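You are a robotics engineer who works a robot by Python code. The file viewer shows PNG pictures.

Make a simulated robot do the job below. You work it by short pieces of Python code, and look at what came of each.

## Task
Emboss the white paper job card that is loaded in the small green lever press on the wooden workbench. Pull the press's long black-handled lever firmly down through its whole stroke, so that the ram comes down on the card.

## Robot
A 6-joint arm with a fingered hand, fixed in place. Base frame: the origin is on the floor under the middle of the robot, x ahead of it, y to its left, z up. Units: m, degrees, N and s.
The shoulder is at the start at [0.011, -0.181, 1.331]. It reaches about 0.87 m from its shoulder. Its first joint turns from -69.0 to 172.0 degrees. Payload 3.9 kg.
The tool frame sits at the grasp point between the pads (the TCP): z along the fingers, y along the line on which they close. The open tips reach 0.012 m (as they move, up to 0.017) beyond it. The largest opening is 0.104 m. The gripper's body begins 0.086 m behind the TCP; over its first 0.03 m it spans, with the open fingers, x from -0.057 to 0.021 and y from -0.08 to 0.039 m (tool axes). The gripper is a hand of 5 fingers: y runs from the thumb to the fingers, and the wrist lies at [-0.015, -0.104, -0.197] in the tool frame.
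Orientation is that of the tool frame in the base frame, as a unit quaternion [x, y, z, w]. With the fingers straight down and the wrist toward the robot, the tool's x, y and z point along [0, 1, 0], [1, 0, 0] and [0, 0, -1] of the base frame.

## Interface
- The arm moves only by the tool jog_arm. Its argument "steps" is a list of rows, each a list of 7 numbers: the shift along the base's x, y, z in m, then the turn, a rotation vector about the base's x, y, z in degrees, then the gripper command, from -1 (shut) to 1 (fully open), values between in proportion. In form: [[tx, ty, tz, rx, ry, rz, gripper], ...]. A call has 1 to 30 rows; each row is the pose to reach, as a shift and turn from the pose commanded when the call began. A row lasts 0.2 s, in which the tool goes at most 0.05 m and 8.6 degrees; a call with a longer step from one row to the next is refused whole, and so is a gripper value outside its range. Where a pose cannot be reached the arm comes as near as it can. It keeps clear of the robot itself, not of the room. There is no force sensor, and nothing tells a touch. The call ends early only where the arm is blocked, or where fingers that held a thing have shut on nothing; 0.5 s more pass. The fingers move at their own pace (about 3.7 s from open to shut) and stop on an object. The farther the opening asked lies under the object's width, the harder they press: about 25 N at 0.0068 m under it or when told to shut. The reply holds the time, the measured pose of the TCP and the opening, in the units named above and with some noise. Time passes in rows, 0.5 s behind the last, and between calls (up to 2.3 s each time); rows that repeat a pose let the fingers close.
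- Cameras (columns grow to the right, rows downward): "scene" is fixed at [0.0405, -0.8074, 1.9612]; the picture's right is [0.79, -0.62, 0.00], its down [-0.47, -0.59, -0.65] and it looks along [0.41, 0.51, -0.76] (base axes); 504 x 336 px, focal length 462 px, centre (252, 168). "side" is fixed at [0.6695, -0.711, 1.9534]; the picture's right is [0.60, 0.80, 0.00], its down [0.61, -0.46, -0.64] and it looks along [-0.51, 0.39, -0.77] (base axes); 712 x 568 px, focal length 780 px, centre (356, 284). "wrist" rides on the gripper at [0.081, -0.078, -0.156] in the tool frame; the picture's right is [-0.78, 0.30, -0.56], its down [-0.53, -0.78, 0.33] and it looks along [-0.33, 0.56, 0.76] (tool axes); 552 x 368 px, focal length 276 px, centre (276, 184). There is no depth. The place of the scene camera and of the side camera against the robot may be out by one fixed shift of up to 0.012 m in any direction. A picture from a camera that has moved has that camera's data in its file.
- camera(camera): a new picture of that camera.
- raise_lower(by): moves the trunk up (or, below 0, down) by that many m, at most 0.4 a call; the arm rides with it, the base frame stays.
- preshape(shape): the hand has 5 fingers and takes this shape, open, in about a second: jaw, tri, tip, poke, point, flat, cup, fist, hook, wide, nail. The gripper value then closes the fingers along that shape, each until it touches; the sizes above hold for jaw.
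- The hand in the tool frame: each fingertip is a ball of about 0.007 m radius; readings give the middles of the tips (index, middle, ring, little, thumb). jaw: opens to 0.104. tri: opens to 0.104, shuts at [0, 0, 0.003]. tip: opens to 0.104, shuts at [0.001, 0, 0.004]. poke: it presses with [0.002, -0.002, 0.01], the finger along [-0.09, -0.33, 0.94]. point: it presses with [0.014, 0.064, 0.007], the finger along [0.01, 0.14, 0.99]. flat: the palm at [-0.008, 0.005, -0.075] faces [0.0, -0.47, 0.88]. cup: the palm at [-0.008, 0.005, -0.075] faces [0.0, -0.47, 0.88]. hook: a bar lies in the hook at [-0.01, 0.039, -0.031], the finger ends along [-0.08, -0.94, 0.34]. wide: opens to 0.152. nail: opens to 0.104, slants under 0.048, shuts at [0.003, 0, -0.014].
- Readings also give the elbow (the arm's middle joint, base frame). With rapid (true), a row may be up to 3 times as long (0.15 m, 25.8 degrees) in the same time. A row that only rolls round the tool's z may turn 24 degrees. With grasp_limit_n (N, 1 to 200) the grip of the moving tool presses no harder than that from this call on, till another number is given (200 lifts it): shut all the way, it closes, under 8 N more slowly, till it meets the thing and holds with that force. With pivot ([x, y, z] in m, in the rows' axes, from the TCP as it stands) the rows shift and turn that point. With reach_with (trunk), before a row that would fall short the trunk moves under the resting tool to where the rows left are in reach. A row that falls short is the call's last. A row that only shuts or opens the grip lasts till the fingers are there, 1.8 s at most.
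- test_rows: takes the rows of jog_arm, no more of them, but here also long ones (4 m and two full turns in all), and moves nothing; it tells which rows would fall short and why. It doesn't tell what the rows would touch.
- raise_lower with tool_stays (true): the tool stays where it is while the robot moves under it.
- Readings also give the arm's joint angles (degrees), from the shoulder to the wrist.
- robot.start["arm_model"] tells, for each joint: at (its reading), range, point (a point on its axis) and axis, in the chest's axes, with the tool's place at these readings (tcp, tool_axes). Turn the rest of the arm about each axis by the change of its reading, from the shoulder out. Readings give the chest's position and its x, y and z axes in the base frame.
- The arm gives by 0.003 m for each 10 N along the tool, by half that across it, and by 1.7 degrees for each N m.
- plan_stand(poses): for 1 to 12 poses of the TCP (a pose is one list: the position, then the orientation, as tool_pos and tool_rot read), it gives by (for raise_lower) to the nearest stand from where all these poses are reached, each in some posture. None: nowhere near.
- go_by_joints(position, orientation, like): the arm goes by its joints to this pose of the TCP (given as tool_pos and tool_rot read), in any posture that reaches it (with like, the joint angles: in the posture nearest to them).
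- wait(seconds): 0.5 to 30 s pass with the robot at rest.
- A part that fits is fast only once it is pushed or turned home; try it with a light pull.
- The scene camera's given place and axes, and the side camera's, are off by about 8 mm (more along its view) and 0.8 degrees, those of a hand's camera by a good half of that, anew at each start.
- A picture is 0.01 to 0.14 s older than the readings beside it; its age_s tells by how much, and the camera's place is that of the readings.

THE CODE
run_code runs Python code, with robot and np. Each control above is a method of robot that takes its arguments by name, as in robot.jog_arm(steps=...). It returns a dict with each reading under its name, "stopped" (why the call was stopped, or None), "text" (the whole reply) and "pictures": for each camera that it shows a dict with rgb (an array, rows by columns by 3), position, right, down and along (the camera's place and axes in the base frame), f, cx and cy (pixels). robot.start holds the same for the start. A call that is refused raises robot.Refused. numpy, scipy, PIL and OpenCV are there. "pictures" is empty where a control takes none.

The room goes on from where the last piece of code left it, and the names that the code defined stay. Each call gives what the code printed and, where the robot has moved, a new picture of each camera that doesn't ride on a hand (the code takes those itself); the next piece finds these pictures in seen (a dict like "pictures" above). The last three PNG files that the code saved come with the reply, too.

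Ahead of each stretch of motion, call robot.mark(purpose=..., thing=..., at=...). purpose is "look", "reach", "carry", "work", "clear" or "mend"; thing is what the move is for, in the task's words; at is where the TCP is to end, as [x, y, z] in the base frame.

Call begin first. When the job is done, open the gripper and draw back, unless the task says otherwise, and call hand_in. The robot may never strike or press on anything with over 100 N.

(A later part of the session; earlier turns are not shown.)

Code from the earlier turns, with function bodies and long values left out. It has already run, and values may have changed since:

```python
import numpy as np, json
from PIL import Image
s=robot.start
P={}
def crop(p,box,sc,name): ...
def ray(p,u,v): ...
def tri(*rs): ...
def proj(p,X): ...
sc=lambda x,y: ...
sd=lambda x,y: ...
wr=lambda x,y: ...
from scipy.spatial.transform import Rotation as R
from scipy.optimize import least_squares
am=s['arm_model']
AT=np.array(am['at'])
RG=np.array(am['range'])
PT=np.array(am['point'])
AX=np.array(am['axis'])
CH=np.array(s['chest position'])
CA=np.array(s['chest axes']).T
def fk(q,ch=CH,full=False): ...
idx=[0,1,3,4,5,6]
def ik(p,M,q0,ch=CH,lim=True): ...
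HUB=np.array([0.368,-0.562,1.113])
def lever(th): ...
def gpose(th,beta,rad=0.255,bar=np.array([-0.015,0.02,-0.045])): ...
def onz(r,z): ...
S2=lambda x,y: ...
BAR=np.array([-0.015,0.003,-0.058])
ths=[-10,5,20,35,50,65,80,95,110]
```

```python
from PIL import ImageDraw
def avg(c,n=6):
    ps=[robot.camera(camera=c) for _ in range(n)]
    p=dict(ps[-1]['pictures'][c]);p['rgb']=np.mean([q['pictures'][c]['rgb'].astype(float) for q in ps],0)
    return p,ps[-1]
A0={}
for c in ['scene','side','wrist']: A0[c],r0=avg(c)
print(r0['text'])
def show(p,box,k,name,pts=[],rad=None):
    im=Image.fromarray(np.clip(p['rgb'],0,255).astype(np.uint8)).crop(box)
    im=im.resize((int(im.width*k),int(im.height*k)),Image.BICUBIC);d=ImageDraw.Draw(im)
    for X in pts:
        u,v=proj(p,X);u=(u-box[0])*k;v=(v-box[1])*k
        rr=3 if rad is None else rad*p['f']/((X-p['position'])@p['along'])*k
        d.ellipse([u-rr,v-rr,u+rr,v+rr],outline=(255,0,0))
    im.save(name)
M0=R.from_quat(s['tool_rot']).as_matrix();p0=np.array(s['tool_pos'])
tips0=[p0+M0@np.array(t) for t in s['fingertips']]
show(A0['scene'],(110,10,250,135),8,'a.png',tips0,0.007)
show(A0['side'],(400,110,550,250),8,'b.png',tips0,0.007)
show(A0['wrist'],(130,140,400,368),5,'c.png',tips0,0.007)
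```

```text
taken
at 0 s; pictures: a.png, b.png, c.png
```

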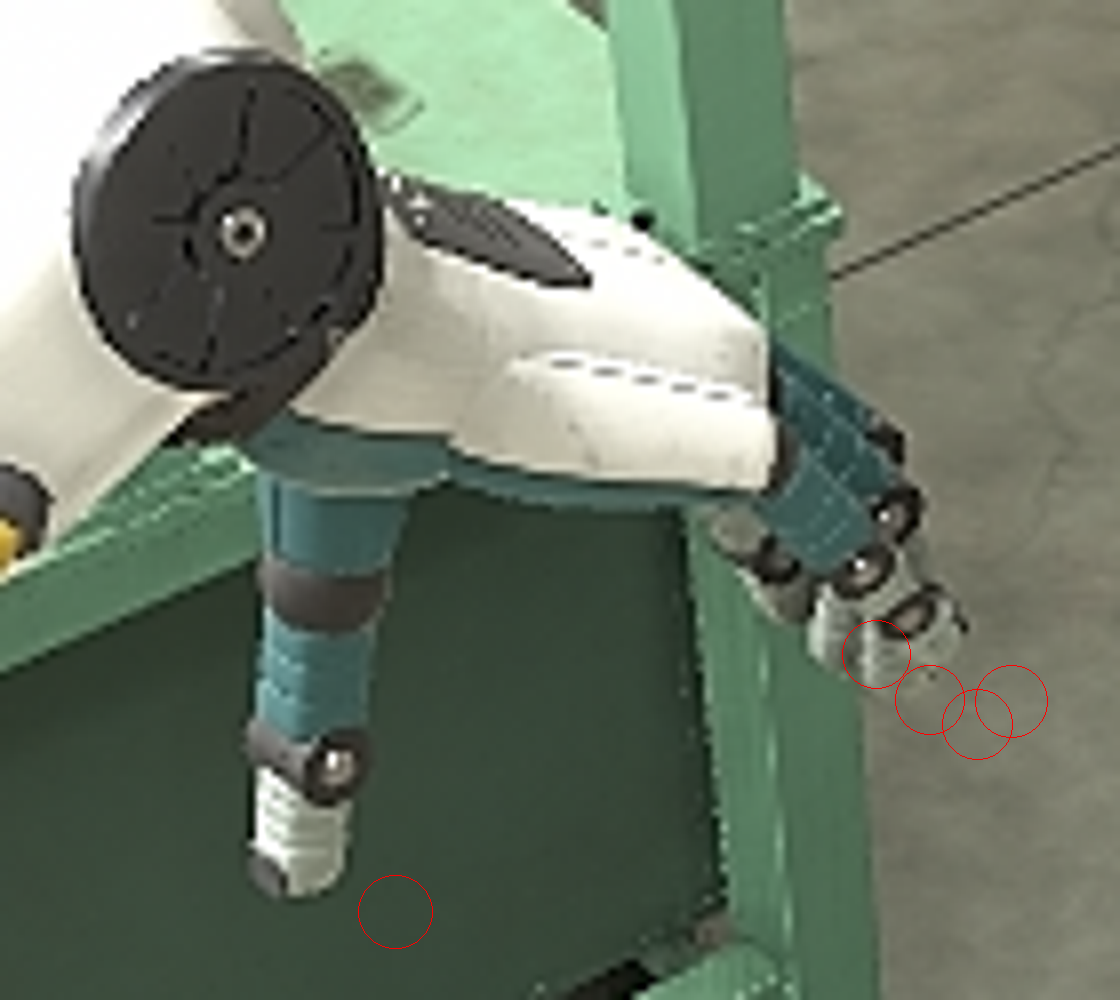

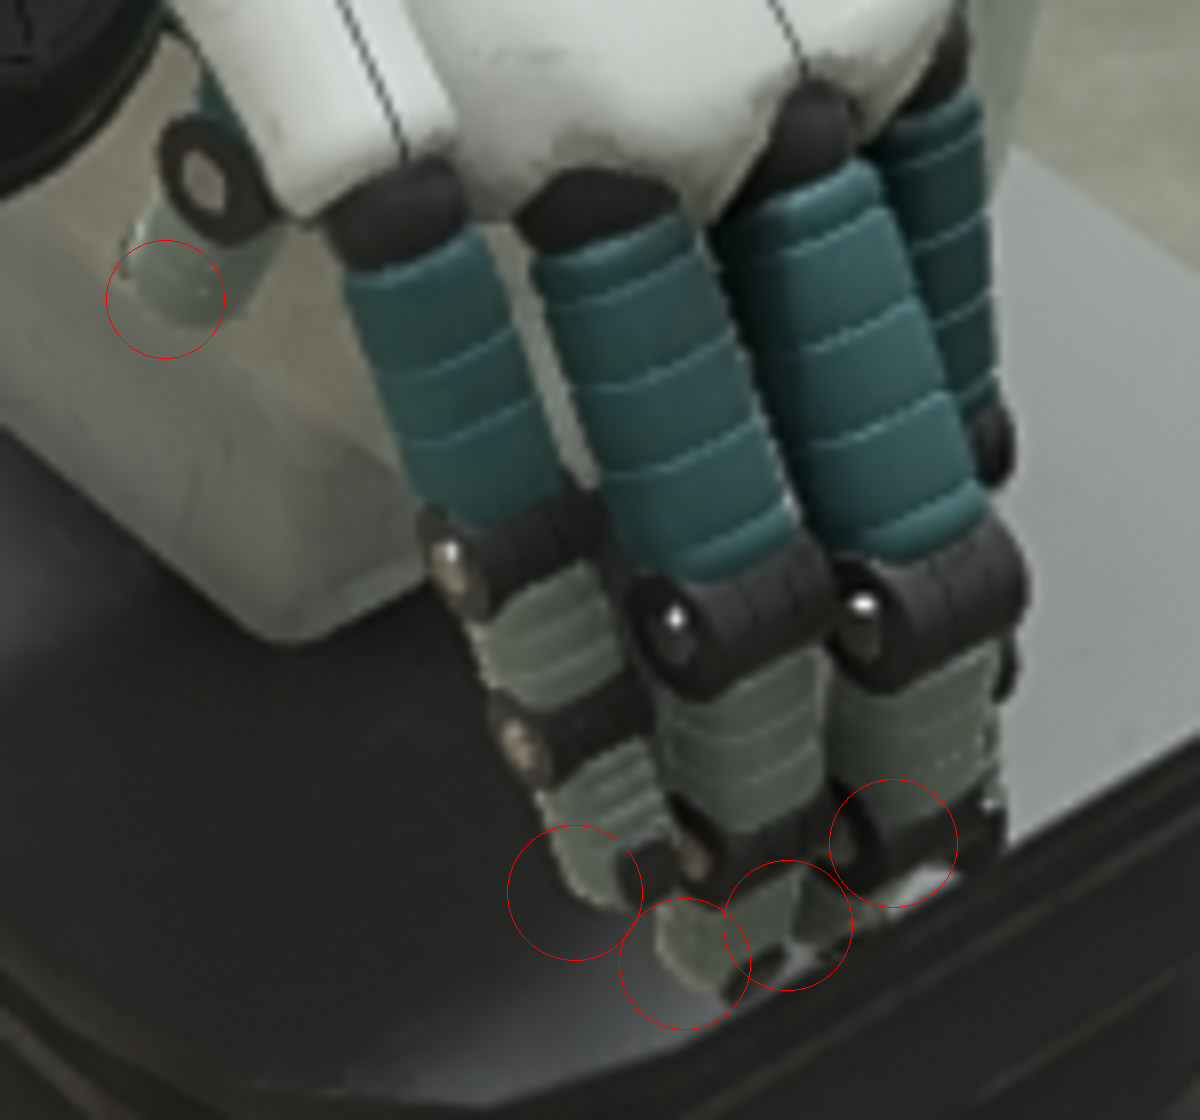

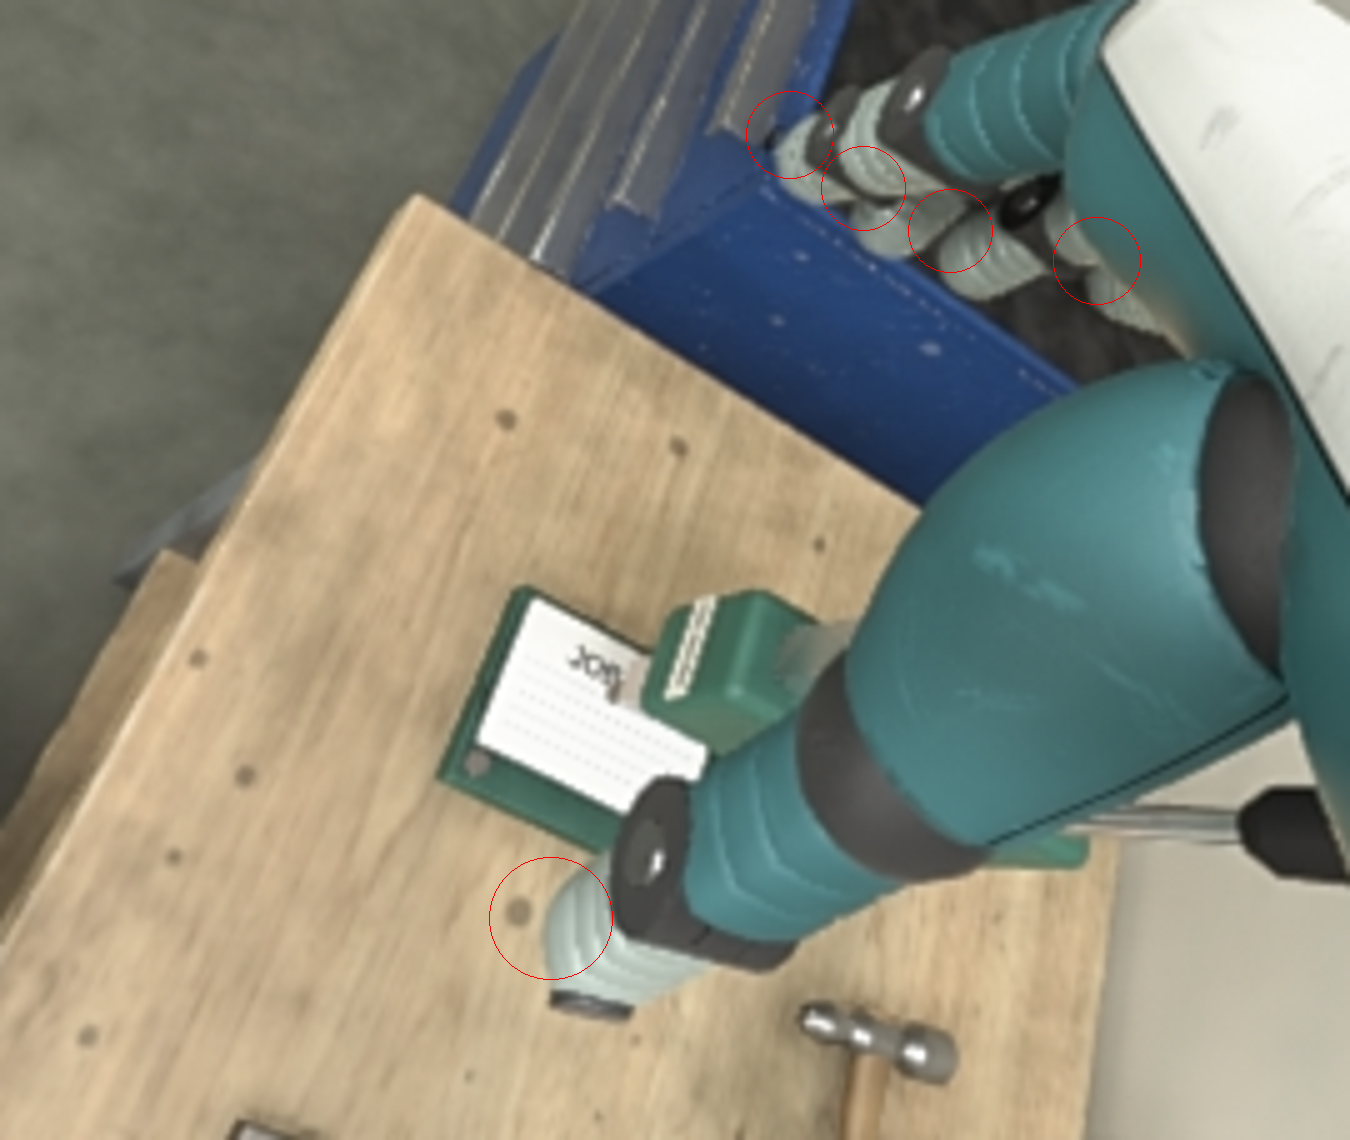

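```python
def cent(p,u,v,r=4):
    g=p['rgb'].mean(2)
    for _ in range(3):
        yy,xx=np.mgrid[0:g.shape[0],0:g.shape[1]];d=np.hypot(xx+.5-u,yy+.5-v)
        bg=np.median(g[(d>r)&(d<r+2)]);w=np.clip(bg-g-12,0,None)*(d<=r)
        u,v=((xx+.5)*w).sum()/w.sum(),((yy+.5)*w).sum()/w.sum()
    return (u,v)
W=lambda x,y:(130+x/5,140+y/5);SC=lambda x,y:(x/2.5,y/2.5);SD=lambda x,y:(150+x/5,380+y/5);S7=lambda x,y:(250+x/7,200+y/7)
obs={'K2':dict(wrist=W(679,446),scene=SC(904,705)),'K3':dict(wrist=W(819,544),scene=SC(994,802)),
'K4':dict(wrist=W(197,658),scene=SC(590,692),side=(423,516.5)),'K5':dict(wrist=W(246,776),scene=SC(588,749),side=SD(1150,674)),
'K6':dict(wrist=W(174,857),scene=SC(544,765),side=SD(1095,533)),'K7':dict(wrist=W(87,1036),scene=SC(479,815),side=SD(936,349))}
for k in obs:
    for c in obs[k]: obs[k][c]=cent(A0[c],*obs[k][c],r=5 if c=='side' else 3.5)
obs['Kc']=dict(scene=S7(458,95),wrist=W(417,193))
for i,(a,b) in enumerate([((428,287),(1037,732)),((480,343),(952,792)),((423,385),(889,716)),((370,332),(972,652))]):
    obs['r%d'%i]=dict(scene=S7(*a),side=SD(*b))
obs['htop']=dict(scene=S7(678,218),side=SD(355,320))
obs['lb']=dict(scene=S7(390,665),side=SD(712,835))
obs['card']=dict(scene=S7(175,733),wrist=W(476,743))
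obs['bolt']=dict(scene=S7(194,806),wrist=W(478,763))
known=[(tips0[4],'scene',(110+300/8,10+855/8),2.),(tips0[4],'side',(400+185/8,110+270/8),3.),
       (tips0[3],'side',(400+620/8,110+850/8),4.),(tips0[2],'side',(400+720/8,110+935/8),4.),
       (tips0[3],'scene',(110+785/8,10+585/8),3.),(tips0[2],'scene',(110+840/8,10+640/8),3.)]
names=list(obs);cams=['scene','side','wrist']
def adj(p,x):
    Rm=R.from_rotvec(x[3:6]).as_matrix();q=dict(p);q['position']=p['position']+x[:3]
    for k in ['right','down','along']: q[k]=Rm@p[k]
    return q
X0=np.array([tri(*[ray(A0[c],*uv) for c,uv in obs[n].items()])[0] for n in names])
def res(x):
    C={c:adj(A0[c],x[6*i:6*i+6]) for i,c in enumerate(cams)};X=x[19:].reshape(-1,3);r=[]
    for i,c in enumerate(cams):
        k=.55 if c=='wrist' else 1
        r+=list(x[6*i:6*i+3]/(0.003 if c=='wrist' else 0.008))+list(x[6*i+3:6*i+6]/np.radians(.6*k))
    for n,Y in zip(names,X):
        for c,uv in obs[n].items(): r+=list((proj(C[c],Y)-uv)/(0.8 if n=='lb' else 0.4))
        if n[0]=='K': r.append((Y[2]-x[18])/0.0005)
    for Y,c,uv,sg in known: r+=list((proj(C[c],Y)-uv)/sg)
    return np.array(r)
sol=least_squares(res,np.r_[np.zeros(18),.95,X0.ravel()],x_scale=0.01)
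x=sol.x;print('chi2',(sol.fun**2).sum(),len(sol.fun)-len(x),'table z',x[18])
for i,c in enumerate(cams): print(c,x[6*i:6*i+3],np.degrees(x[6*i+3:6*i+6]))
sdv=np.sqrt(np.diag(np.linalg.inv(sol.jac.T@sol.jac)))[19:].reshape(-1,3)
XX=dict(zip(names,x[19:].reshape(-1,3)))
for n,e in zip(names,sdv): print(n,XX[n],e)
print(sol.fun[-12:])
CAL={c:x[6*i:6*i+6].copy() for i,c in enumerate(cams)}
C0={c:adj(A0[c],CAL[c]) for c in cams}
show(C0['scene'],(265,230,355,336),11,'a.png')
show(C0['side'],(250,490,390,568),9,'b.png')
show(C0['wrist'],(210,245,310,320),12,'c.png')
```

```text
chi2 47.57710225227419 41 table z 0.8971827290412262
scene [ 0.0096 -0.0075 -0.0105] [-0.546  -0.0277 -0.6583]
side [ 0.0047 -0.009   0.0051] [-0.2974 -0.013  -0.0125]
wrist [0.0013 0.001  0.0013] [ 0.0781 -0.2717 -0.0386]
K2 [ 0.5984 -0.58    0.8972] [0.0048 0.0038 0.008 ]
K3 [ 0.591  -0.7002  0.8972] [0.0049 0.0044 0.008 ]
K4 [ 0.3652 -0.3725  0.8972] [0.003  0.0034 0.008 ]
K5 [ 0.3263 -0.4202  0.8972] [0.003  0.0032 0.008 ]
K6 [ 0.2829 -0.4067  0.8972] [0.0029 0.0032 0.008 ]
K7 [ 0.2077 -0.4082  0.8973] [0.0031 0.0032 0.008 ]
Kc [ 0.6533 -0.3579  0.8971] [0.005  0.0039 0.008 ]
r0 [ 0.4246 -0.5338  1.2099] [0.0023 0.0026 0.0041]
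r1 [ 0.4239 -0.5543  1.2089] [0.0023 0.0026 0.0041]
r2 [ 0.4037 -0.5548  1.2087] [0.0023 0.0026 0.0041]
r3 [ 0.4033 -0.5341  1.2096] [0.0022 0.0025 0.0041]
htop [ 0.3734 -0.6285  1.4092] [0.0021 0.0027 0.0031]
lb [ 0.3744 -0.5838  1.1312] [0.0026 0.003  0.0053]
card [ 0.3754 -0.5053  0.949 ] [0.0032 0.0032 0.0075]
bolt [ 0.3723 -0.5204  0.9235] [0.0033 0.0033 0.0078]
[-1.7198 -0.4664  1.0515 -0.4535  0.0009 -0.2724  0.241  -0.7209  4.718
  1.991   1.0569  0.7401]
at 0 s; pictures: a.png, b.png, c.png
```

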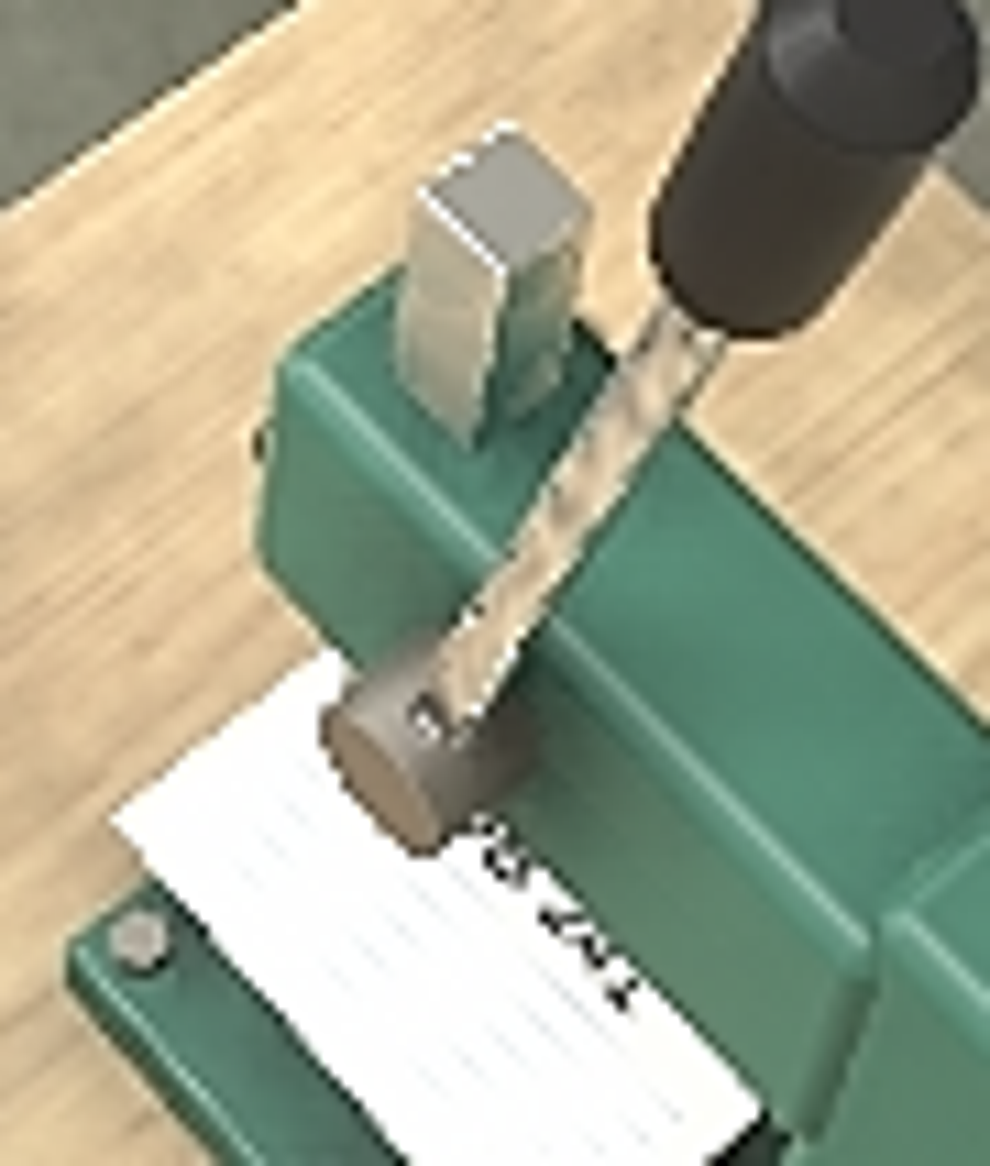

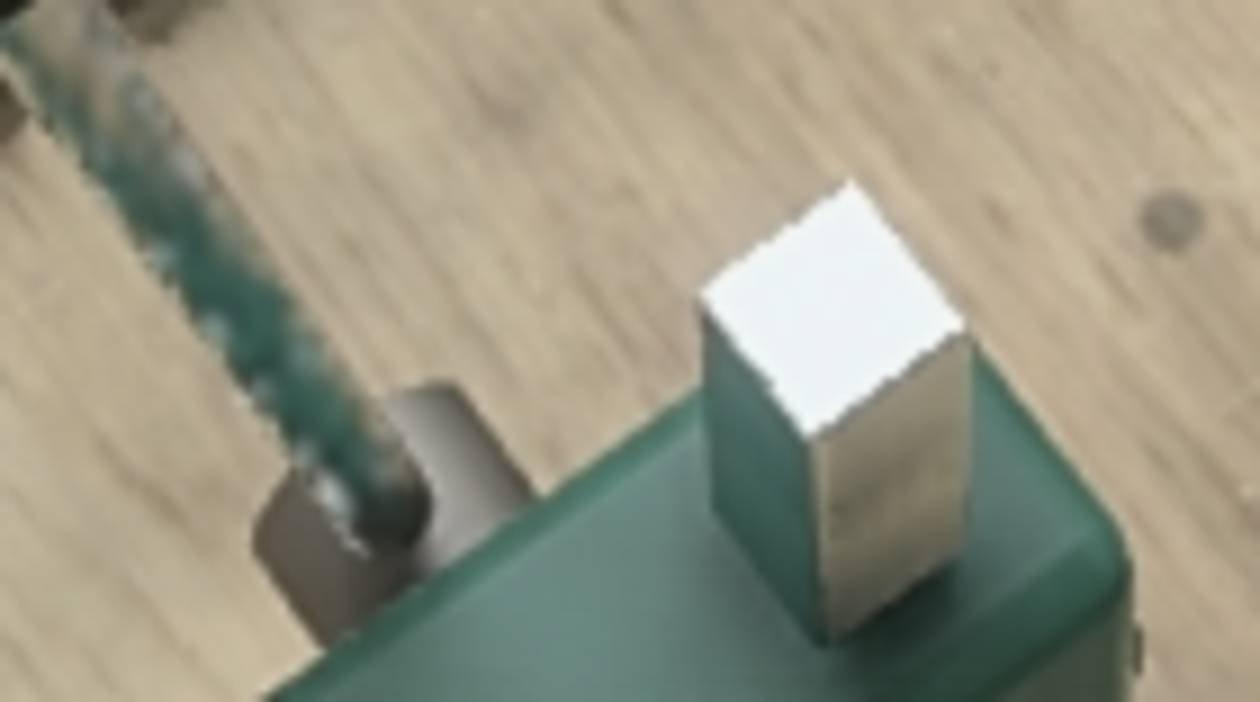

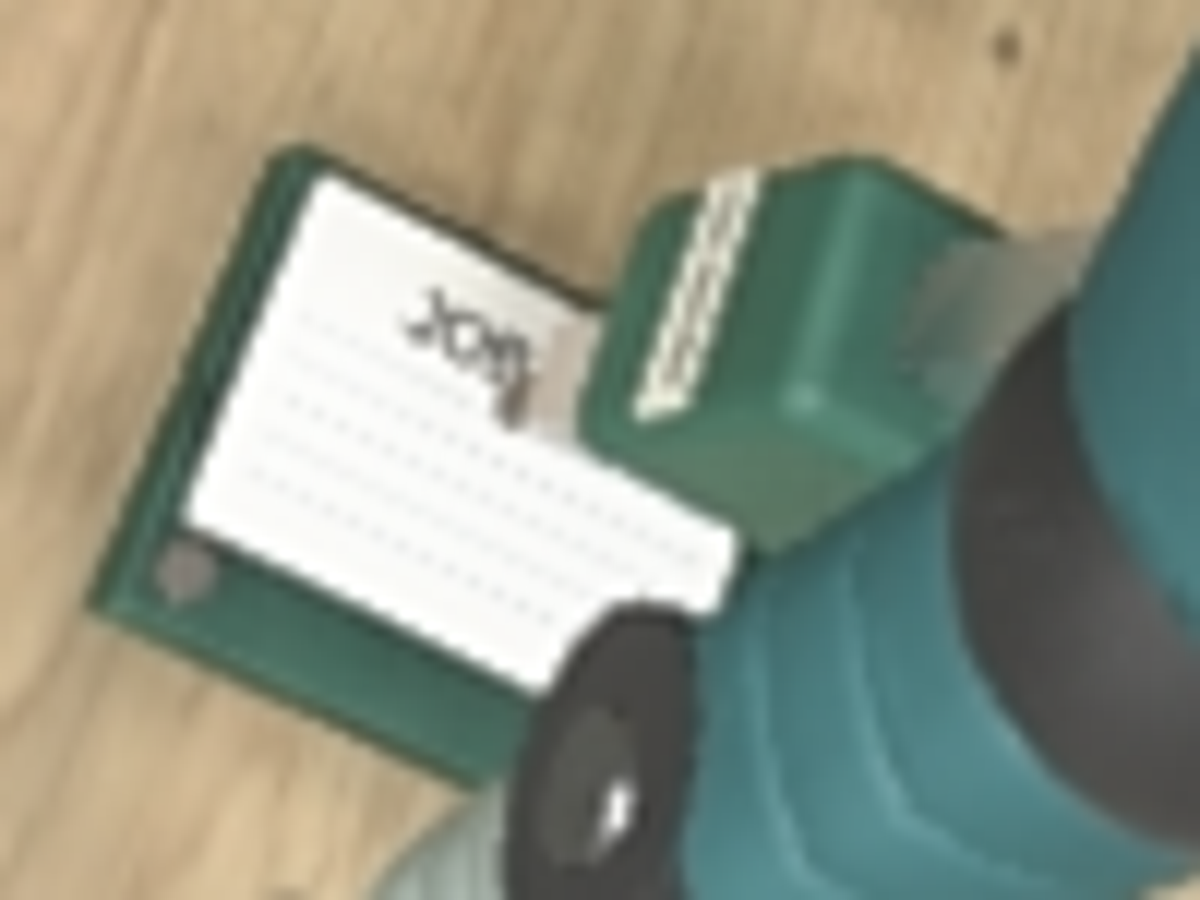

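```python
known=known[:4]
sol=least_squares(res,x,x_scale=0.01);x=sol.x;print('chi2',(sol.fun**2).sum(),'table',x[18])
XX=dict(zip(names,x[19:].reshape(-1,3)))
for n in ['r0','r1','r2','r3','htop','lb','card','Kc']: print(n,XX[n])
CAL={c:x[6*i:6*i+6].copy() for i,c in enumerate(cams)}
C0={c:adj(A0[c],CAL[c]) for c in cams}
def onx(r,X): o,d=r; return o+d*(X-o[0])/d[0]
def onvert(r,X): return tri(r,(np.array(X),np.array([0,0,1.])))
w12=lambda a,b:ray(C0['wrist'],210+a/12,245+b/12)
s11=lambda a,b:ray(C0['scene'],265+a/11,230+b/11)
d9=lambda a,b:ray(C0['side'],250+a/9,490+b/9)
print('ram bottom',onvert(w12(525,410),XX['r3']),onvert(w12(558,328),XX['r0']),onvert(w12(500,410),XX['r3']))
print('head top',onvert(d9(826,642),XX['r1']),onvert(s11(470,450),XX['r2']))
print('hub face',[onx(s11(378,785),X) for X in (0.358,0.362,0.366)])
print('hub rim side',[onx(d9(252,545),X) for X in (0.358,0.362,0.366)])
print('lever base',tri(s11(458,712),d9(385,508)))
print('head edge',onz(s11(300,375),1.155),onz(s11(862,940),1.155))
print('card',[onz(w12(*a),XX['card'][2]) for a in [(185,522),(322,172),(535,690)]],onz(s11(112,820),XX['card'][2]),onz(s11(410,1160),XX['card'][2]))
hb=tri(ray(C0['scene'],*S7(572,372)),ray(C0['side'],*SD(484,495)));print('handle bottom',hb)
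print('handle dia',178/5/780.3*((XX['htop']-[0,0,.01]-C0['side']['position'])@C0['side']['along']))
d=XX['htop']-XX['lb'];print(d/np.linalg.norm(d),np.degrees(np.arctan2(d[1],d[2])),np.linalg.norm(d))
pts=[XX['lb']+d*k for k in np.linspace(0,1,21)]
show(C0['wrist'],(320,270,420,340),10,'c.png',pts)
```

```text
chi2 11.929151206385807 table 0.9010009038155197
r0 [ 0.422  -0.5292  1.211 ]
r1 [ 0.4213 -0.5496  1.2101]
r2 [ 0.4012 -0.5501  1.2097]
r3 [ 0.4008 -0.5295  1.2106]
htop [ 0.3715 -0.623   1.4084]
lb [ 0.372  -0.579   1.1326]
card [ 0.3727 -0.5017  0.9527]
Kc [ 0.6494 -0.3545  0.9009]
ram bottom (array([ 0.4015, -0.5291,  1.0318]), [0.0008, 0.0008]) (array([ 0.421 , -0.5299,  1.03  ]), [0.0011, 0.0011]) (array([ 0.4018, -0.5289,  1.0219]), [0.0012, 0.0012])
head top (array([ 0.4214, -0.5495,  1.1495]), [0.0001, 0.0001]) (array([ 0.4014, -0.5503,  1.1506]), [0.0002, 0.0002])
hub face [array([ 0.358 , -0.5777,  1.1217]), array([ 0.362 , -0.5748,  1.1111]), array([ 0.366 , -0.5718,  1.1005])]
hub rim side [array([ 0.358 , -0.5904,  1.1113]), array([ 0.362 , -0.5919,  1.1221]), array([ 0.366 , -0.5935,  1.1328])]
lever base (array([ 0.3727, -0.5795,  1.1349]), [0.0007, 0.0007])
head edge [ 0.3863 -0.5227  1.155 ] [ 0.3889 -0.6556  1.155 ]
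card [array([ 0.3729, -0.5021,  0.9527]), array([ 0.4506, -0.5013,  0.9527]), array([ 0.3735, -0.5921,  0.9527])] [ 0.3734 -0.5018  0.9527] [ 0.3734 -0.592   0.9527]
handle bottom (array([ 0.371 , -0.6096,  1.3305]), [0.0001, 0.0001])
handle dia 0.028016735188250878
[-0.0017 -0.1575  0.9875] -9.062605404252906 0.27927741260264244
at 0 s; pictures: c.png
```

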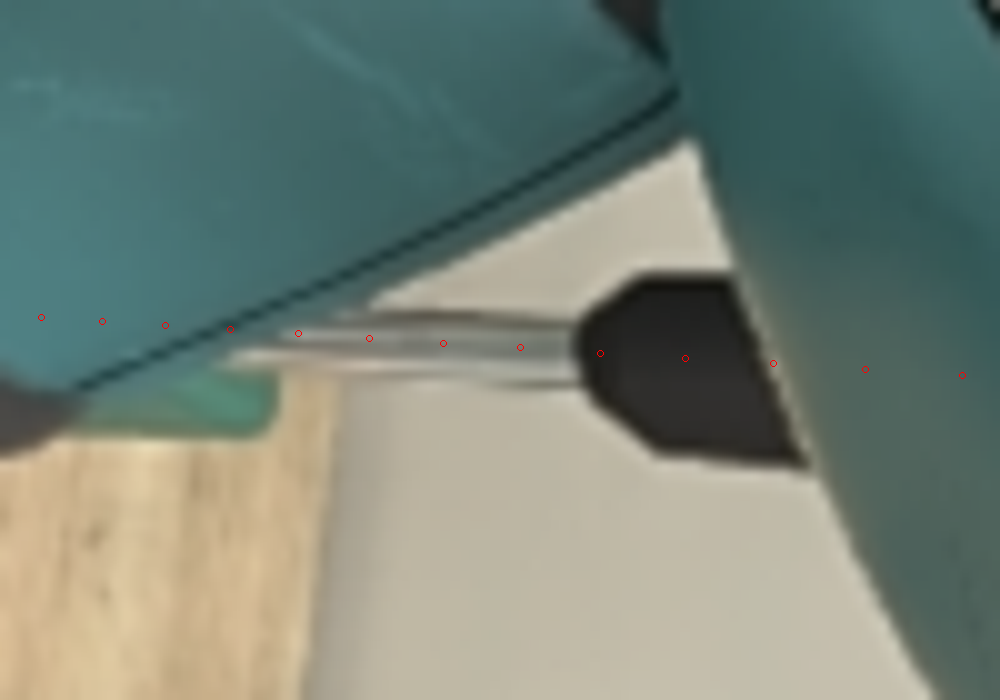

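```python
HUB=np.array([0.372,-0.5765,1.117]);TH0=-9.1;RAD=0.252
BAR=np.array([-0.015,0.003,-0.059])
def smin(q,ch):
    J=[];p,M=fk(q,ch)
    for i in idx:
        qq=q.copy();qq[i]+=.1;pp,MM=fk(qq,ch)
        J.append(np.r_[(pp-p)/.3,R.from_matrix(MM@M.T).as_rotvec()]/np.radians(.1))
    return np.linalg.svd(np.array(J))[1][-1]
ths=[-14,-9,5,20,35,50,65,80,95,110,125]
for drop in [0.22,0.25,0.28,0.31]:
  ch=CH-[0,0,drop]
  q,e=ik(p0,M0,AT,ch,lim=False);print('drop',drop,'start pose joints',q.round(0),round(e,1))
  for beta in [65,70,75,80]:
    p,M=gpose(50,beta,RAD,BAR)
    q,e=ik(p,M,[25,115,0,95,-45,60,-155],ch)
    out={}
    for seq in (ths[5::-1],ths[5:]):
        qq=q.copy()
        for th in seq:
            p,M=gpose(th,beta,RAD,BAR);qq,e=ik(p,M,qq,ch);out[th]=(qq,e)
    print('  beta',beta,'err',[round(out[t][1]) for t in ths],'smin',[round(smin(out[t][0],ch),2) for t in ths],out[-9][0].round(0),out[95][0].round(0))
```

```text
drop 0.22 start pose joints [   4.  159.    0.   42.  -18.  102. -196.] 0.0
  beta 65 err [0, 0, 0, 0, 3, 11, 18, 22, 23, 19, 18] smin [np.float64(0.12), np.float64(0.13), np.float64(0.13), np.float64(0.1), np.float64(0.0), np.float64(0.0), np.float64(0.0), np.float64(0.0), np.float64(0.0), np.float64(0.0), np.float64(0.01)] [   9.  105.    0.   51.    3.   67. -155.] [  18.  105.    0.  133. -118.   58. -126.]
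  beta 70 err [0, 0, 0, 0, 0, 4, 11, 16, 18, 15, 12] smin [np.float64(0.1), np.float64(0.13), np.float64(0.15), np.float64(0.14), np.float64(0.09), np.float64(0.0), np.float64(0.0), np.float64(0.0), np.float64(0.0), np.float64(0.0), np.float64(0.0)] [   1.  108.    0.   46.   15.   75. -160.] [  21.  100.    0.  130. -111.   63. -134.]
  beta 75 err [0, 0, 0, 0, 0, 0, 3, 9, 11, 10, 7] smin [np.float64(0.06), np.float64(0.11), np.float64(0.16), np.float64(0.17), np.float64(0.14), np.float64(0.09), np.float64(0.0), np.float64(0.0), np.float64(0.0), np.float64(0.0), np.float64(0.0)] [ -10.  112.    0.   39.   26.   84. -164.] [  23.   97.    0.  128. -107.   67. -140.]
  beta 80 err [5, 0, 0, 0, 0, 0, 0, 1, 4, 4, 1] smin [np.float64(0.0), np.float64(0.06), np.float64(0.16), np.float64(0.19), np.float64(0.18), np.float64(0.15), np.float64(0.09), np.float64(0.0), np.float64(0.0), np.float64(0.0), np.float64(0.0)] [ -24.  115.    0.   29.   41.   95. -165.] [  24.   95.    0.  126. -103.   71. -144.]
drop 0.25 start pose joints [  -8.  161.    0.   17.  -15.  115. -200.] 0.0
  beta 65 err [0, 0, 0, 0, 0, 0, 5, 13, 18, 20, 21] smin [np.float64(0.11), np.float64(0.13), np.float64(0.17), np.float64(0.17), np.float64(0.15), np.float64(0.09), np.float64(0.0), np.float64(0.0), np.float64(0.0), np.float64(0.0), np.float64(0.0)] [   2.  111.    0.   46.   13.   70. -156.] [  26.  100.    0.  130. -111.   63. -135.]
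  beta 70 err [0, 0, 0, 0, 0, 0, 0, 6, 12, 15, 16] smin [np.float64(0.07), np.float64(0.11), np.float64(0.17), np.float64(0.19), np.float64(0.18), np.float64(0.15), np.float64(0.07), np.float64(0.0), np.float64(0.0), np.float64(0.0), np.float64(0.0)] [  -7.  114.    0.   39.   23.   79. -160.] [  28.   97.    0.  128. -107.   67. -140.]
  beta 75 err [4, 0, 0, 0, 0, 0, 0, 0, 5, 9, 10] smin [np.float64(0.0), np.float64(0.06), np.float64(0.17), np.float64(0.2), np.float64(0.2), np.float64(0.18), np.float64(0.14), np.float64(0.05), np.float64(0.0), np.float64(0.0), np.float64(0.0)] [ -20.  117.    0.   29.   37.   90. -161.] [  29.   95.    0.  126. -103.   71. -144.]
  beta 80 err [13, 5, 0, 0, 0, 0, 0, 0, 0, 2, 4] smin [np.float64(0.0), np.float64(0.0), np.float64(0.15), np.float64(0.21), np.float64(0.22), np.float64(0.21), np.float64(0.19), np.float64(0.14), np.float64(0.06), np.float64(0.0), np.float64(0.0)] [ -33.  119.    0.   17.   50.   99. -159.] [  23.  105.    0.  124.  -95.   64. -145.]
drop 0.28 start pose joints [ -11.  162.    0.    8.  -14.  118. -201.] 19.9
  beta 65 err [0, 0, 0, 0, 0, 0, 0, 2, 12, 19, 24] smin [np.float64(0.06), np.float64(0.11), np.float64(0.18), np.float64(0.21), np.float64(0.21), np.float64(0.19), np.float64(0.14), np.float64(0.0), np.float64(0.0), np.float64(0.0), np.float64(0.0)] [  -6.  117.    0.   38.   22.   75. -156.] [  32.   97.    0.  128. -107.   66. -141.]
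  beta 70 err [5, 0, 0, 0, 0, 0, 0, 0, 5, 13, 18] smin [np.float64(0.0), np.float64(0.05), np.float64(0.17), np.float64(0.22), np.float64(0.22), np.float64(0.21), np.float64(0.18), np.float64(0.1), np.float64(0.0), np.float64(0.0), np.float64(0.0)] [ -19.  119.    0.   26.   35.   86. -157.] [  33.   95.    0.  126. -103.   70. -145.]
  beta 75 err [13, 6, 0, 0, 0, 0, 0, 0, 0, 6, 12] smin [np.float64(0.0), np.float64(0.0), np.float64(0.15), np.float64(0.22), np.float64(0.24), np.float64(0.24), np.float64(0.21), np.float64(0.16), np.float64(0.07), np.float64(0.0), np.float64(0.0)] [ -29.  120.    0.   17.   46.   94. -156.] [  27.  105.    0.  123.  -95.   63. -145.]
  beta 80 err [21, 14, 0, 0, 0, 0, 0, 0, 0, 0, 5] smin [np.float64(0.0), np.float64(0.0), np.float64(0.11), np.float64(0.21), np.float64(0.25), np.float64(0.26), np.float64(0.24), np.float64(0.21), np.float64(0.14), np.float64(0.05), np.float64(0.0)] [ -30.  120.    0.   17.   49.   96. -156.] [  21.  115.    0.  121.  -86.   57. -148.]
drop 0.31 start pose joints [  -9.  162.    0.    8.  -13.  115. -200.] 41.3
  beta 65 err [7, 0, 0, 0, 0, 0, 0, 0, 4, 16, 25] smin [np.float64(0.0), np.float64(0.0), np.float64(0.17), np.float64(0.23), np.float64(0.24), np.float64(0.23), np.float64(0.21), np.float64(0.14), np.float64(0.0), np.float64(0.0), np.float64(0.0)] [ -25.  123.    0.   16.   38.   86. -151.] [  37.   95.    0.  125. -103.   69. -145.]
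  beta 70 err [14, 8, 0, 0, 0, 0, 0, 0, 0, 9, 19] smin [np.float64(0.0), np.float64(0.0), np.float64(0.14), np.float64(0.22), np.float64(0.25), np.float64(0.25), np.float64(0.24), np.float64(0.19), np.float64(0.08), np.float64(0.0), np.float64(0.0)] [ -26.  122.    0.   17.   42.   89. -152.] [  30.  107.    0.  123.  -94.   60. -146.]
  beta 75 err [22, 16, 0, 0, 0, 0, 0, 0, 0, 1, 11] smin [np.float64(0.0), np.float64(0.0), np.float64(0.1), np.float64(0.21), np.float64(0.26), np.float64(0.27), np.float64(0.26), np.float64(0.23), np.float64(0.15), np.float64(0.0), np.float64(0.0)] [ -27.  122.    0.   17.   45.   91. -153.] [  25.  116.    0.  120.  -86.   55. -148.]
  beta 80 err [29, 24, 3, 0, 0, 0, 0, 0, 0, 0, 4] smin [np.float64(0.0), np.float64(0.0), np.float64(0.0), np.float64(0.19), np.float64(0.26), np.float64(0.29), np.float64(0.28), np.float64(0.26), np.float64(0.2), np.float64(0.11), np.float64(0.0)] [ -28.  122.    0.   17.   49.   94. -154.] [  21.  121.    0.  117.  -78.   54. -152.]
at 0 s; pictures: none, as the robot has not moved
```

```python
BAR=np.array([-0.015,0.012,-0.055])
ths=[-13,-9,5,20,35,50,65,80,95,110,125]
for drop,b0,b1 in [(0.26,62,85),(0.28,58,82),(0.30,55,80),(0.32,52,78),(0.35,45,75)]:
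    ch=CH-[0,0,drop];bf=lambda th:b0+(b1-b0)*max(0,th+9)/119
    qq=np.array([0,115,0,45,15,70,-155.]);o=[]
    for th in ths:
        p,M=gpose(th,bf(th),RAD,BAR);qq,e=ik(p,M,qq,ch);o.append((qq,e))
    p,M=gpose(-9,b0,RAD+0.09,BAR);qa,ea=ik(p,M,o[1][0],ch)
    print(drop,b0,b1,[round(e) for q,e in o],[round(float(smin(q,ch)),2) for q,e in o],o[1][0].round(0),o[-2][0].round(0),'above',qa.round(0),round(ea,1),'min elbow z',min(fk(q,ch,True)[2][3][2] for q,e in o).round(2))
```

```text
0.26 62 85 [0, 0, 0, 0, 0, 0, 0, 0, 0, 0, 0] [0.13, 0.14, 0.17, 0.19, 0.19, 0.18, 0.16, 0.13, 0.09, 0.07, 0.07] [   8.  110.    0.   48.    6.   67. -152.] [  12.  114.    0.  129. -106.   63. -140.] above [ -20.  124.    0.   15.   34.   82. -147.] 15.1 min elbow z 1.17
0.28 58 82 [0, 0, 0, 0, 0, 0, 0, 0, 0, 0, 0] [0.13, 0.15, 0.18, 0.2, 0.21, 0.2, 0.18, 0.15, 0.1, 0.05, 0.0] [   9.  113.    0.   48.    4.   63. -149.] [  18.  109.    0.  129. -106.   67. -144.] above [ -19.  126.    0.   15.   31.   78. -145.] 16.8 min elbow z 1.15
0.3 55 80 [0, 0, 0, 0, 0, 0, 0, 0, 0, 0, 2] [0.13, 0.15, 0.19, 0.21, 0.22, 0.22, 0.21, 0.18, 0.12, 0.05, 0.0] [   7.  116.    0.   46.    5.   62. -147.] [  22.  109.    0.  129. -105.   67. -146.] above [ -17.  127.    0.   15.   28.   75. -142.] 20.6 min elbow z 1.13
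0.32 52 78 [0, 0, 0, 0, 0, 0, 0, 0, 0, 0, 4] [0.13, 0.15, 0.2, 0.23, 0.24, 0.24, 0.23, 0.21, 0.15, 0.06, 0.0] [   5.  119.    0.   44.    5.   61. -145.] [  24.  110.    0.  128. -103.   66. -147.] above [ -16.  129.    0.   14.   25.   72. -139.] 25.0 min elbow z 1.1
0.35 45 75 [0, 0, 0, 0, 0, 0, 0, 0, 0, 0, 5] [0.12, 0.15, 0.21, 0.24, 0.25, 0.26, 0.25, 0.24, 0.18, 0.09, 0.0] [   4.  123.    0.   41.    2.   57. -139.] [  26.  113.    0.  126.  -99.   63. -149.] above [ -15.  132.    0.   13.   19.   66. -134.] 29.8 min elbow z 1.06
at 0 s; pictures: none, as the robot has not moved
```

```python
from scipy.spatial.transform import Slerp
import time
AXn=[a/np.linalg.norm(a) if np.linalg.norm(a)>.5 else a for a in AX]
KK=[np.array([[0,-a[2],a[1]],[a[2],0,-a[0]],[-a[1],a[0],0]]) for a in AXn]
TCPm=np.array(am['tcp']);TAm=np.array(am['tool_axes']).T
CH=CH+(p0-fk(AT,np.array(s['chest position']))[0]) if np.allclose(CH,s['chest position']) else CH
def fkj(q,ch):
    Rm=np.eye(3);t=np.zeros(3);ps=[];ax=[]
    for i in idx:
        ps.append(ch+CA@(Rm@PT[i]+t));ax.append(CA@Rm@AXn[i])
        a=np.radians(q[i]-AT[i]);Ri=np.eye(3)+np.sin(a)*KK[i]+(1-np.cos(a))*KK[i]@KK[i]
        t=t+Rm@(PT[i]-Ri@PT[i]);Rm=Rm@Ri
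    p=ch+CA@(Rm@TCPm+t);ax=np.array(ax)
    return p,CA@Rm@TAm,np.c_[np.cross(ax,p-np.array(ps))/.3,ax].T,ps
def ikf(p,M,q0,ch):
    q=np.array(q0,float)
    for it in range(60):
        pp,MM,J,_=fkj(q,ch);e=np.r_[(p-pp)/.3,R.from_matrix(M@MM.T).as_rotvec()]
        if np.linalg.norm(e)<1e-4: break
        dq=J.T@np.linalg.solve(J@J.T+1e-3*np.eye(6),e);dq*=min(1,.25/np.abs(dq).max());q[idx]+=np.degrees(dq)
    marg=min((q[idx]-RG[idx,0]).min(),(RG[idx,1]-q[idx]).min())
    return q,np.linalg.norm(e)*300,np.linalg.svd(J)[1][-1],marg
DROP=0.30;chD=CH-[0,0,DROP]
for b in [20,30,35,40,45]:
    pa,Ma=gpose(TH0,b,RAD+0.10,BAR);print(b,pa,ikf(pa,Ma,[7,116,0,46,5,62,-147],chD))
pa,Ma=gpose(TH0,32,RAD+0.10,BAR)
sl=Slerp([0,1],R.from_matrix([M0,Ma]));good=[];t0=time.time()
for f in [0.1,0.2,0.3,0.4,0.5]:
  M=sl(f).as_matrix()
  for X in [0.33,0.37,0.41,0.45]:
    for Y in [-0.34,-0.39,-0.44,-0.49]:
      for Z in [1.38,1.42,1.46,1.5]:
        q=AT.copy();sm=9;mg=99
        for dr in [0,0.1,0.2,0.3]:
            q,e,s_,m_=ikf(np.array([X,Y,Z]),M,q,CH-[0,0,dr]);sm=min(sm,s_);mg=min(mg,m_)
            if e>.5 or m_<2 or s_<.06: sm=-1;break
        if sm>0: good.append((np.linalg.norm([X,Y,Z]-p0)+np.linalg.norm([X,Y,Z]-pa),f,X,Y,Z,sm,mg))
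print(time.time()-t0,np.linalg.norm(pa-p0));print(np.array(sorted(good)[:25]))
```

```text
20 [ 0.4196 -0.6048  1.4841] (array([   1.2775,  133.1027,    0.    ,   35.2202,  -19.6912,   46.6613,
       -115.3986]), np.float64(0.0030216747410831274), np.float64(0.15221462820753762), np.float64(13.89732379886297))
30 [ 0.4136 -0.5971  1.4854] (array([  -4.5962,  131.6539,    0.    ,   27.0969,   -2.3181,   55.3866,
       -127.7722]), np.float64(0.004094543278519335), np.float64(0.09906059593717438), np.float64(15.346094893183277))
35 [ 0.4102 -0.5937  1.4859] (array([ -14.8059,  131.8321,    0.    ,   13.3015,   10.4221,   65.7392,
       -132.1908]), np.float64(0.029249095657988743), np.float64(0.009324268323366029), np.float64(11.301495052905079))
40 [ 0.4064 -0.5906  1.4864] (array([ -12.1858,  131.0288,    0.    ,   17.8587,   13.0367,   66.7251,
       -136.2289]), np.float64(15.751504309890878), np.float64(0.05744625049747499), np.float64(15.858727392417258))
45 [ 0.4024 -0.5878  1.4869] (array([ -13.2562,  130.5598,    0.    ,   17.3521,   17.7974,   70.5686,
       -139.5056]), np.float64(29.673399475130577), np.float64(0.06454791544845788), np.float64(15.352110243458839))
2.10568904876709 0.2991555588474846
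[]
at 0 s; pictures: none, as the robot has not moved
```

```python
pg,Mg=gpose(TH0,55,RAD,BAR);print(pg,R.from_matrix(Mg).as_quat())
for h in [0.09,0.12,0.15,0.2,0.25,0.3]:
    print(h,[(dr,)+tuple(round(float(v),2) for v in ikf(pg+[0,-.01,h],Mg,[7,116,0,46,5,62,-147],CH-[0,0,dr])[1:]) for dr in [0,0.1,0.2]])
pa=pg+[0,-.01,.1]
sl=Slerp([0,1],R.from_matrix([M0,Mg]))
for DD in [0.15,0.2,0.25]:
 good=[]
 for f in [0.1,0.2,0.3,0.4,0.5,0.6,0.7,0.8]:
  M=sl(f).as_matrix()
  for X in [0.29,0.33,0.37,0.41,0.45,0.49]:
    for Y in [-0.34,-0.39,-0.44,-0.49,-0.54]:
      for Z in [1.42,1.46,1.5,1.54,1.58]:
        q=AT.copy();sm=9;mg=99
        for dr in [0,DD/2,DD]:
            q,e,s_,m_=ikf(np.array([X,Y,Z]),M,q,CH-[0,0,dr]);sm=min(sm,s_);mg=min(mg,m_)
            if e>.5 or m_<2 or s_<.06: sm=-1;break
        if sm>0: good.append((np.linalg.norm([X,Y,Z]-p0)+np.linalg.norm([X,Y,Z]-pa),f,X,Y,Z,sm,mg))
 print(DD,np.linalg.norm(pa-p0));print(np.array(sorted(good)[:12]))
```

```text
[ 0.3937 -0.5674  1.3889] [ 0.5993  0.2757  0.6511 -0.3752]
0.09 [(0, 69.11, 0.03, 32.09), (0.1, 2.08, 0.0, 39.52), (0.2, 0.0, 0.15, 24.3)]
0.12 [(0, 52.87, 0.02, 37.61), (0.1, 0.01, 0.11, 30.88), (0.2, 0.02, 0.12, 24.1)]
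0.15 [(0, 32.11, 0.04, 38.73), (0.1, 0.01, 0.14, 26.88), (0.2, 2.38, 0.0, 12.65)]
0.2 [(0, 0.02, 0.06, 35.76), (0.1, 0.02, 0.14, 24.06), (0.2, 56.4, 0.06, 17.01)]
0.25 [(0, 0.01, 0.14, 26.88), (0.1, 2.38, 0.0, 12.65), (0.2, 101.5, 0.06, 13.08)]
0.3 [(0, 0.02, 0.14, 24.06), (0.1, 56.4, 0.06, 17.01), (0.2, 144.78, 0.06, 9.62)]
0.15 0.27591080392877104
[[ 0.2805  0.4     0.33   -0.39    1.5     0.1447  2.9763]
 [ 0.2832  0.3     0.33   -0.34    1.46    0.1583  3.366 ]
 [ 0.2893  0.4     0.37   -0.39    1.46    0.0769  2.7455]
 [ 0.2895  0.4     0.33   -0.34    1.5     0.1769  8.4021]
 [ 0.2905  0.5     0.37   -0.39    1.5     0.1088  8.296 ]
 [ 0.2994  0.3     0.29   -0.34    1.5     0.2201  2.4529]
 [ 0.2994  0.4     0.29   -0.34    1.5     0.0875 10.8888]
 [ 0.3026  0.6     0.41   -0.44    1.5     0.1048  6.6103]
 [ 0.3029  0.5     0.33   -0.44    1.54    0.1712  2.5788]
 [ 0.3032  0.6     0.37   -0.44    1.54    0.1381  8.7414]
 [ 0.3073  0.5     0.33   -0.39    1.54    0.1713  9.0044]
 [ 0.3076  0.6     0.33   -0.49    1.54    0.0941  4.5378]]
0.2 0.27591080392877104
[[ 0.2895  0.4     0.33   -0.34    1.5     0.1769  2.7327]
 [ 0.2905  0.5     0.37   -0.39    1.5     0.1088  5.7458]
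 [ 0.2994  0.4     0.29   -0.34    1.5     0.0875  4.1198]
 [ 0.3026  0.6     0.41   -0.44    1.5     0.1048  5.9366]
 [ 0.3073  0.5     0.33   -0.39    1.54    0.1292  4.4879]
 [ 0.3093  0.4     0.37   -0.34    1.46    0.1292  4.5916]
 [ 0.3121  0.5     0.37   -0.34    1.5     0.1402  5.2674]
 [ 0.3143  0.6     0.37   -0.39    1.54    0.1306  6.9027]
 [ 0.3181  0.5     0.41   -0.39    1.46    0.0763  4.1371]
 [ 0.3186  0.5     0.41   -0.39    1.5     0.1575  3.3872]
 [ 0.3186  0.6     0.41   -0.39    1.5     0.09    9.7773]
 [ 0.3217  0.5     0.29   -0.39    1.54    0.0941  5.8345]]
0.25 0.27591080392877104
[[ 0.3181  0.5     0.41   -0.39    1.46    0.0763  3.4523]
 [ 0.3467  0.5     0.41   -0.34    1.46    0.1169  2.0395]
 [ 0.3597  0.6     0.45   -0.39    1.46    0.1007  5.829 ]
 [ 0.3597  0.7     0.45   -0.39    1.5     0.0999  5.0639]
 [ 0.3772  0.8     0.45   -0.39    1.54    0.1041  4.0195]
 [ 0.3917  0.6     0.45   -0.34    1.46    0.1246  3.6649]
 [ 0.3923  0.7     0.45   -0.34    1.5     0.1211  3.0178]
 [ 0.4082  0.5     0.45   -0.34    1.42    0.1347  3.9933]
 [ 0.4107  0.8     0.49   -0.39    1.5     0.1149  5.9377]
 [ 0.4109  0.7     0.49   -0.39    1.46    0.1225  6.8265]
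 [ 0.4263  0.6     0.49   -0.39    1.42    0.1332  4.6139]
 [ 0.4433  0.7     0.49   -0.34    1.46    0.1294  4.6539]]
at 0 s; pictures: none, as the robot has not moved
```

```python
robot.mark(purpose='reach',thing="the press's black-handled lever",at=[float(v) for v in pg])
r=robot.preshape(shape='hook');print(r['text'])
A1={c:adj(avg(c,3)[0],CAL[c]) for c in cams}
def pose(r): return np.array(r['tool_pos']),R.from_quat(r['tool_rot']).as_matrix()
p,M=pose(r);tips=[p+M@np.array(t) for t in r['fingertips']]
show(A1['scene'],(100,10,250,135),7,'a.png',tips,0.007)
show(A1['side'],(380,20,580,250),5,'b.png',tips,0.007)
show(A1['wrist'],(130,60,552,368),3,'c.png',tips,0.007)
PC,MC=p0.copy(),M0.copy()   # commanded pose
def mkrows(poses,g):
    g=np.broadcast_to(g,len(poses))
    return [[float(v) for v in np.r_[p-PC,np.degrees(R.from_matrix(M@MC.T).as_rotvec()),gg]] for (p,M),gg in zip(poses,g)]
def seg(pa,Ma,pb,Mb,n):
    S=Slerp([0,1],R.from_matrix([Ma,Mb]));k=np.arange(1,n+1)/n;k=.4*k+.6*(3*k**2-2*k**3)
    return [(pa+(pb-pa)*f,S(min(f,1)).as_matrix()) for f in k]
pm=np.array([0.372,-0.39,1.505]);Mm=sl(0.53).as_matrix()
path1=seg(PC,MC,pm,Mm,10);rows1=mkrows(path1,1)
q=AT.copy()
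for p,M in path1: q,e,s_,m_=ikf(p,M,q,CH);print(q.round(0),round(e,2),round(s_,2),round(m_,1))
for dr in [.05,.1,.15,.2]: q,e,s_,m_=ikf(pm,Mm,q,CH-[0,0,dr]);print(dr,q.round(0),round(e,2),round(s_,2),round(m_,1))
print(robot.test_rows(steps=rows1)['text'])
```

```text
clock: 1.6
tool_pos: [0.3066, -0.3161, 1.4722]
tool_rot: [0.707, 0.707, 0.001, 0.001]
opening: 0.04
shape: hook
fingertips: [[0.0082, 0.034, -0.0156], [-0.0095, 0.0396, -0.0096], [-0.0288, 0.0354, -0.0131], [-0.0475, 0.0237, -0.0274], [0.0491, 0.0501, -0.0426]]
joint angles: [26.8, 136.7, 0.0, 101.2, -45.3, 71.7, -171.9]
elbow: [-0.0697, -0.4082, 1.5598]
trunk travel left (down, up): [-0.433, 0.024]
chest position: [-0.0308, -0.0046, 1.3305]
chest axes: [[1.0, 0.0, -0.0014], [0.0, 1.0, 0.0034], [0.0014, -0.0034, 1.0]]
[  27.  134.    0.  100.  -46.   72. -171.] 0.0 0.36 1.5
[  28.  131.    0.   98.  -46.   72. -168.] 0.0 0.35 3.6
[  28.  127.    0.   97.  -47.   72. -166.] 0.0 0.32 6.3
[  29.  123.    0.   95.  -47.   73. -162.] 0.0 0.29 9.5
[  31.  118.    0.   93.  -48.   72. -159.] 0.01 0.26 13.1
[  32.  113.    0.   91.  -50.   72. -155.] 0.01 0.23 16.9
[  35.  108.    0.   89.  -52.   72. -151.] 0.02 0.19 20.9
[  37.  104.    0.   88.  -54.   73. -147.] 0.0 0.16 24.8
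[  41.   99.    0.   87.  -57.   73. -144.] 0.0 0.12 28.3
[  44.   96.    0.   86.  -60.   75. -141.] 0.01 0.09 31.1
0.05 [  29.  113.    0.   81.  -38.   66. -151.] 0.02 0.22 21.1
0.1 [  21.  124.    0.   73.  -24.   67. -157.] 0.0 0.27 14.7
0.15 [  13.  132.    0.   63.  -12.   72. -162.] 0.0 0.27 10.4
0.2 [   4.  139.    0.   47.   -2.   81. -164.] 0.01 0.21 7.9
every row is in reach
fingertips at the last pose, as now bent (base frame): [[0.4, -0.407, 1.526], [0.404, -0.415, 1.508], [0.396, -0.427, 1.495], [0.38, -0.445, 1.488], [0.413, -0.407, 1.577]]
at 2 s; pictures: scene, side, a.png, b.png, c.png
```

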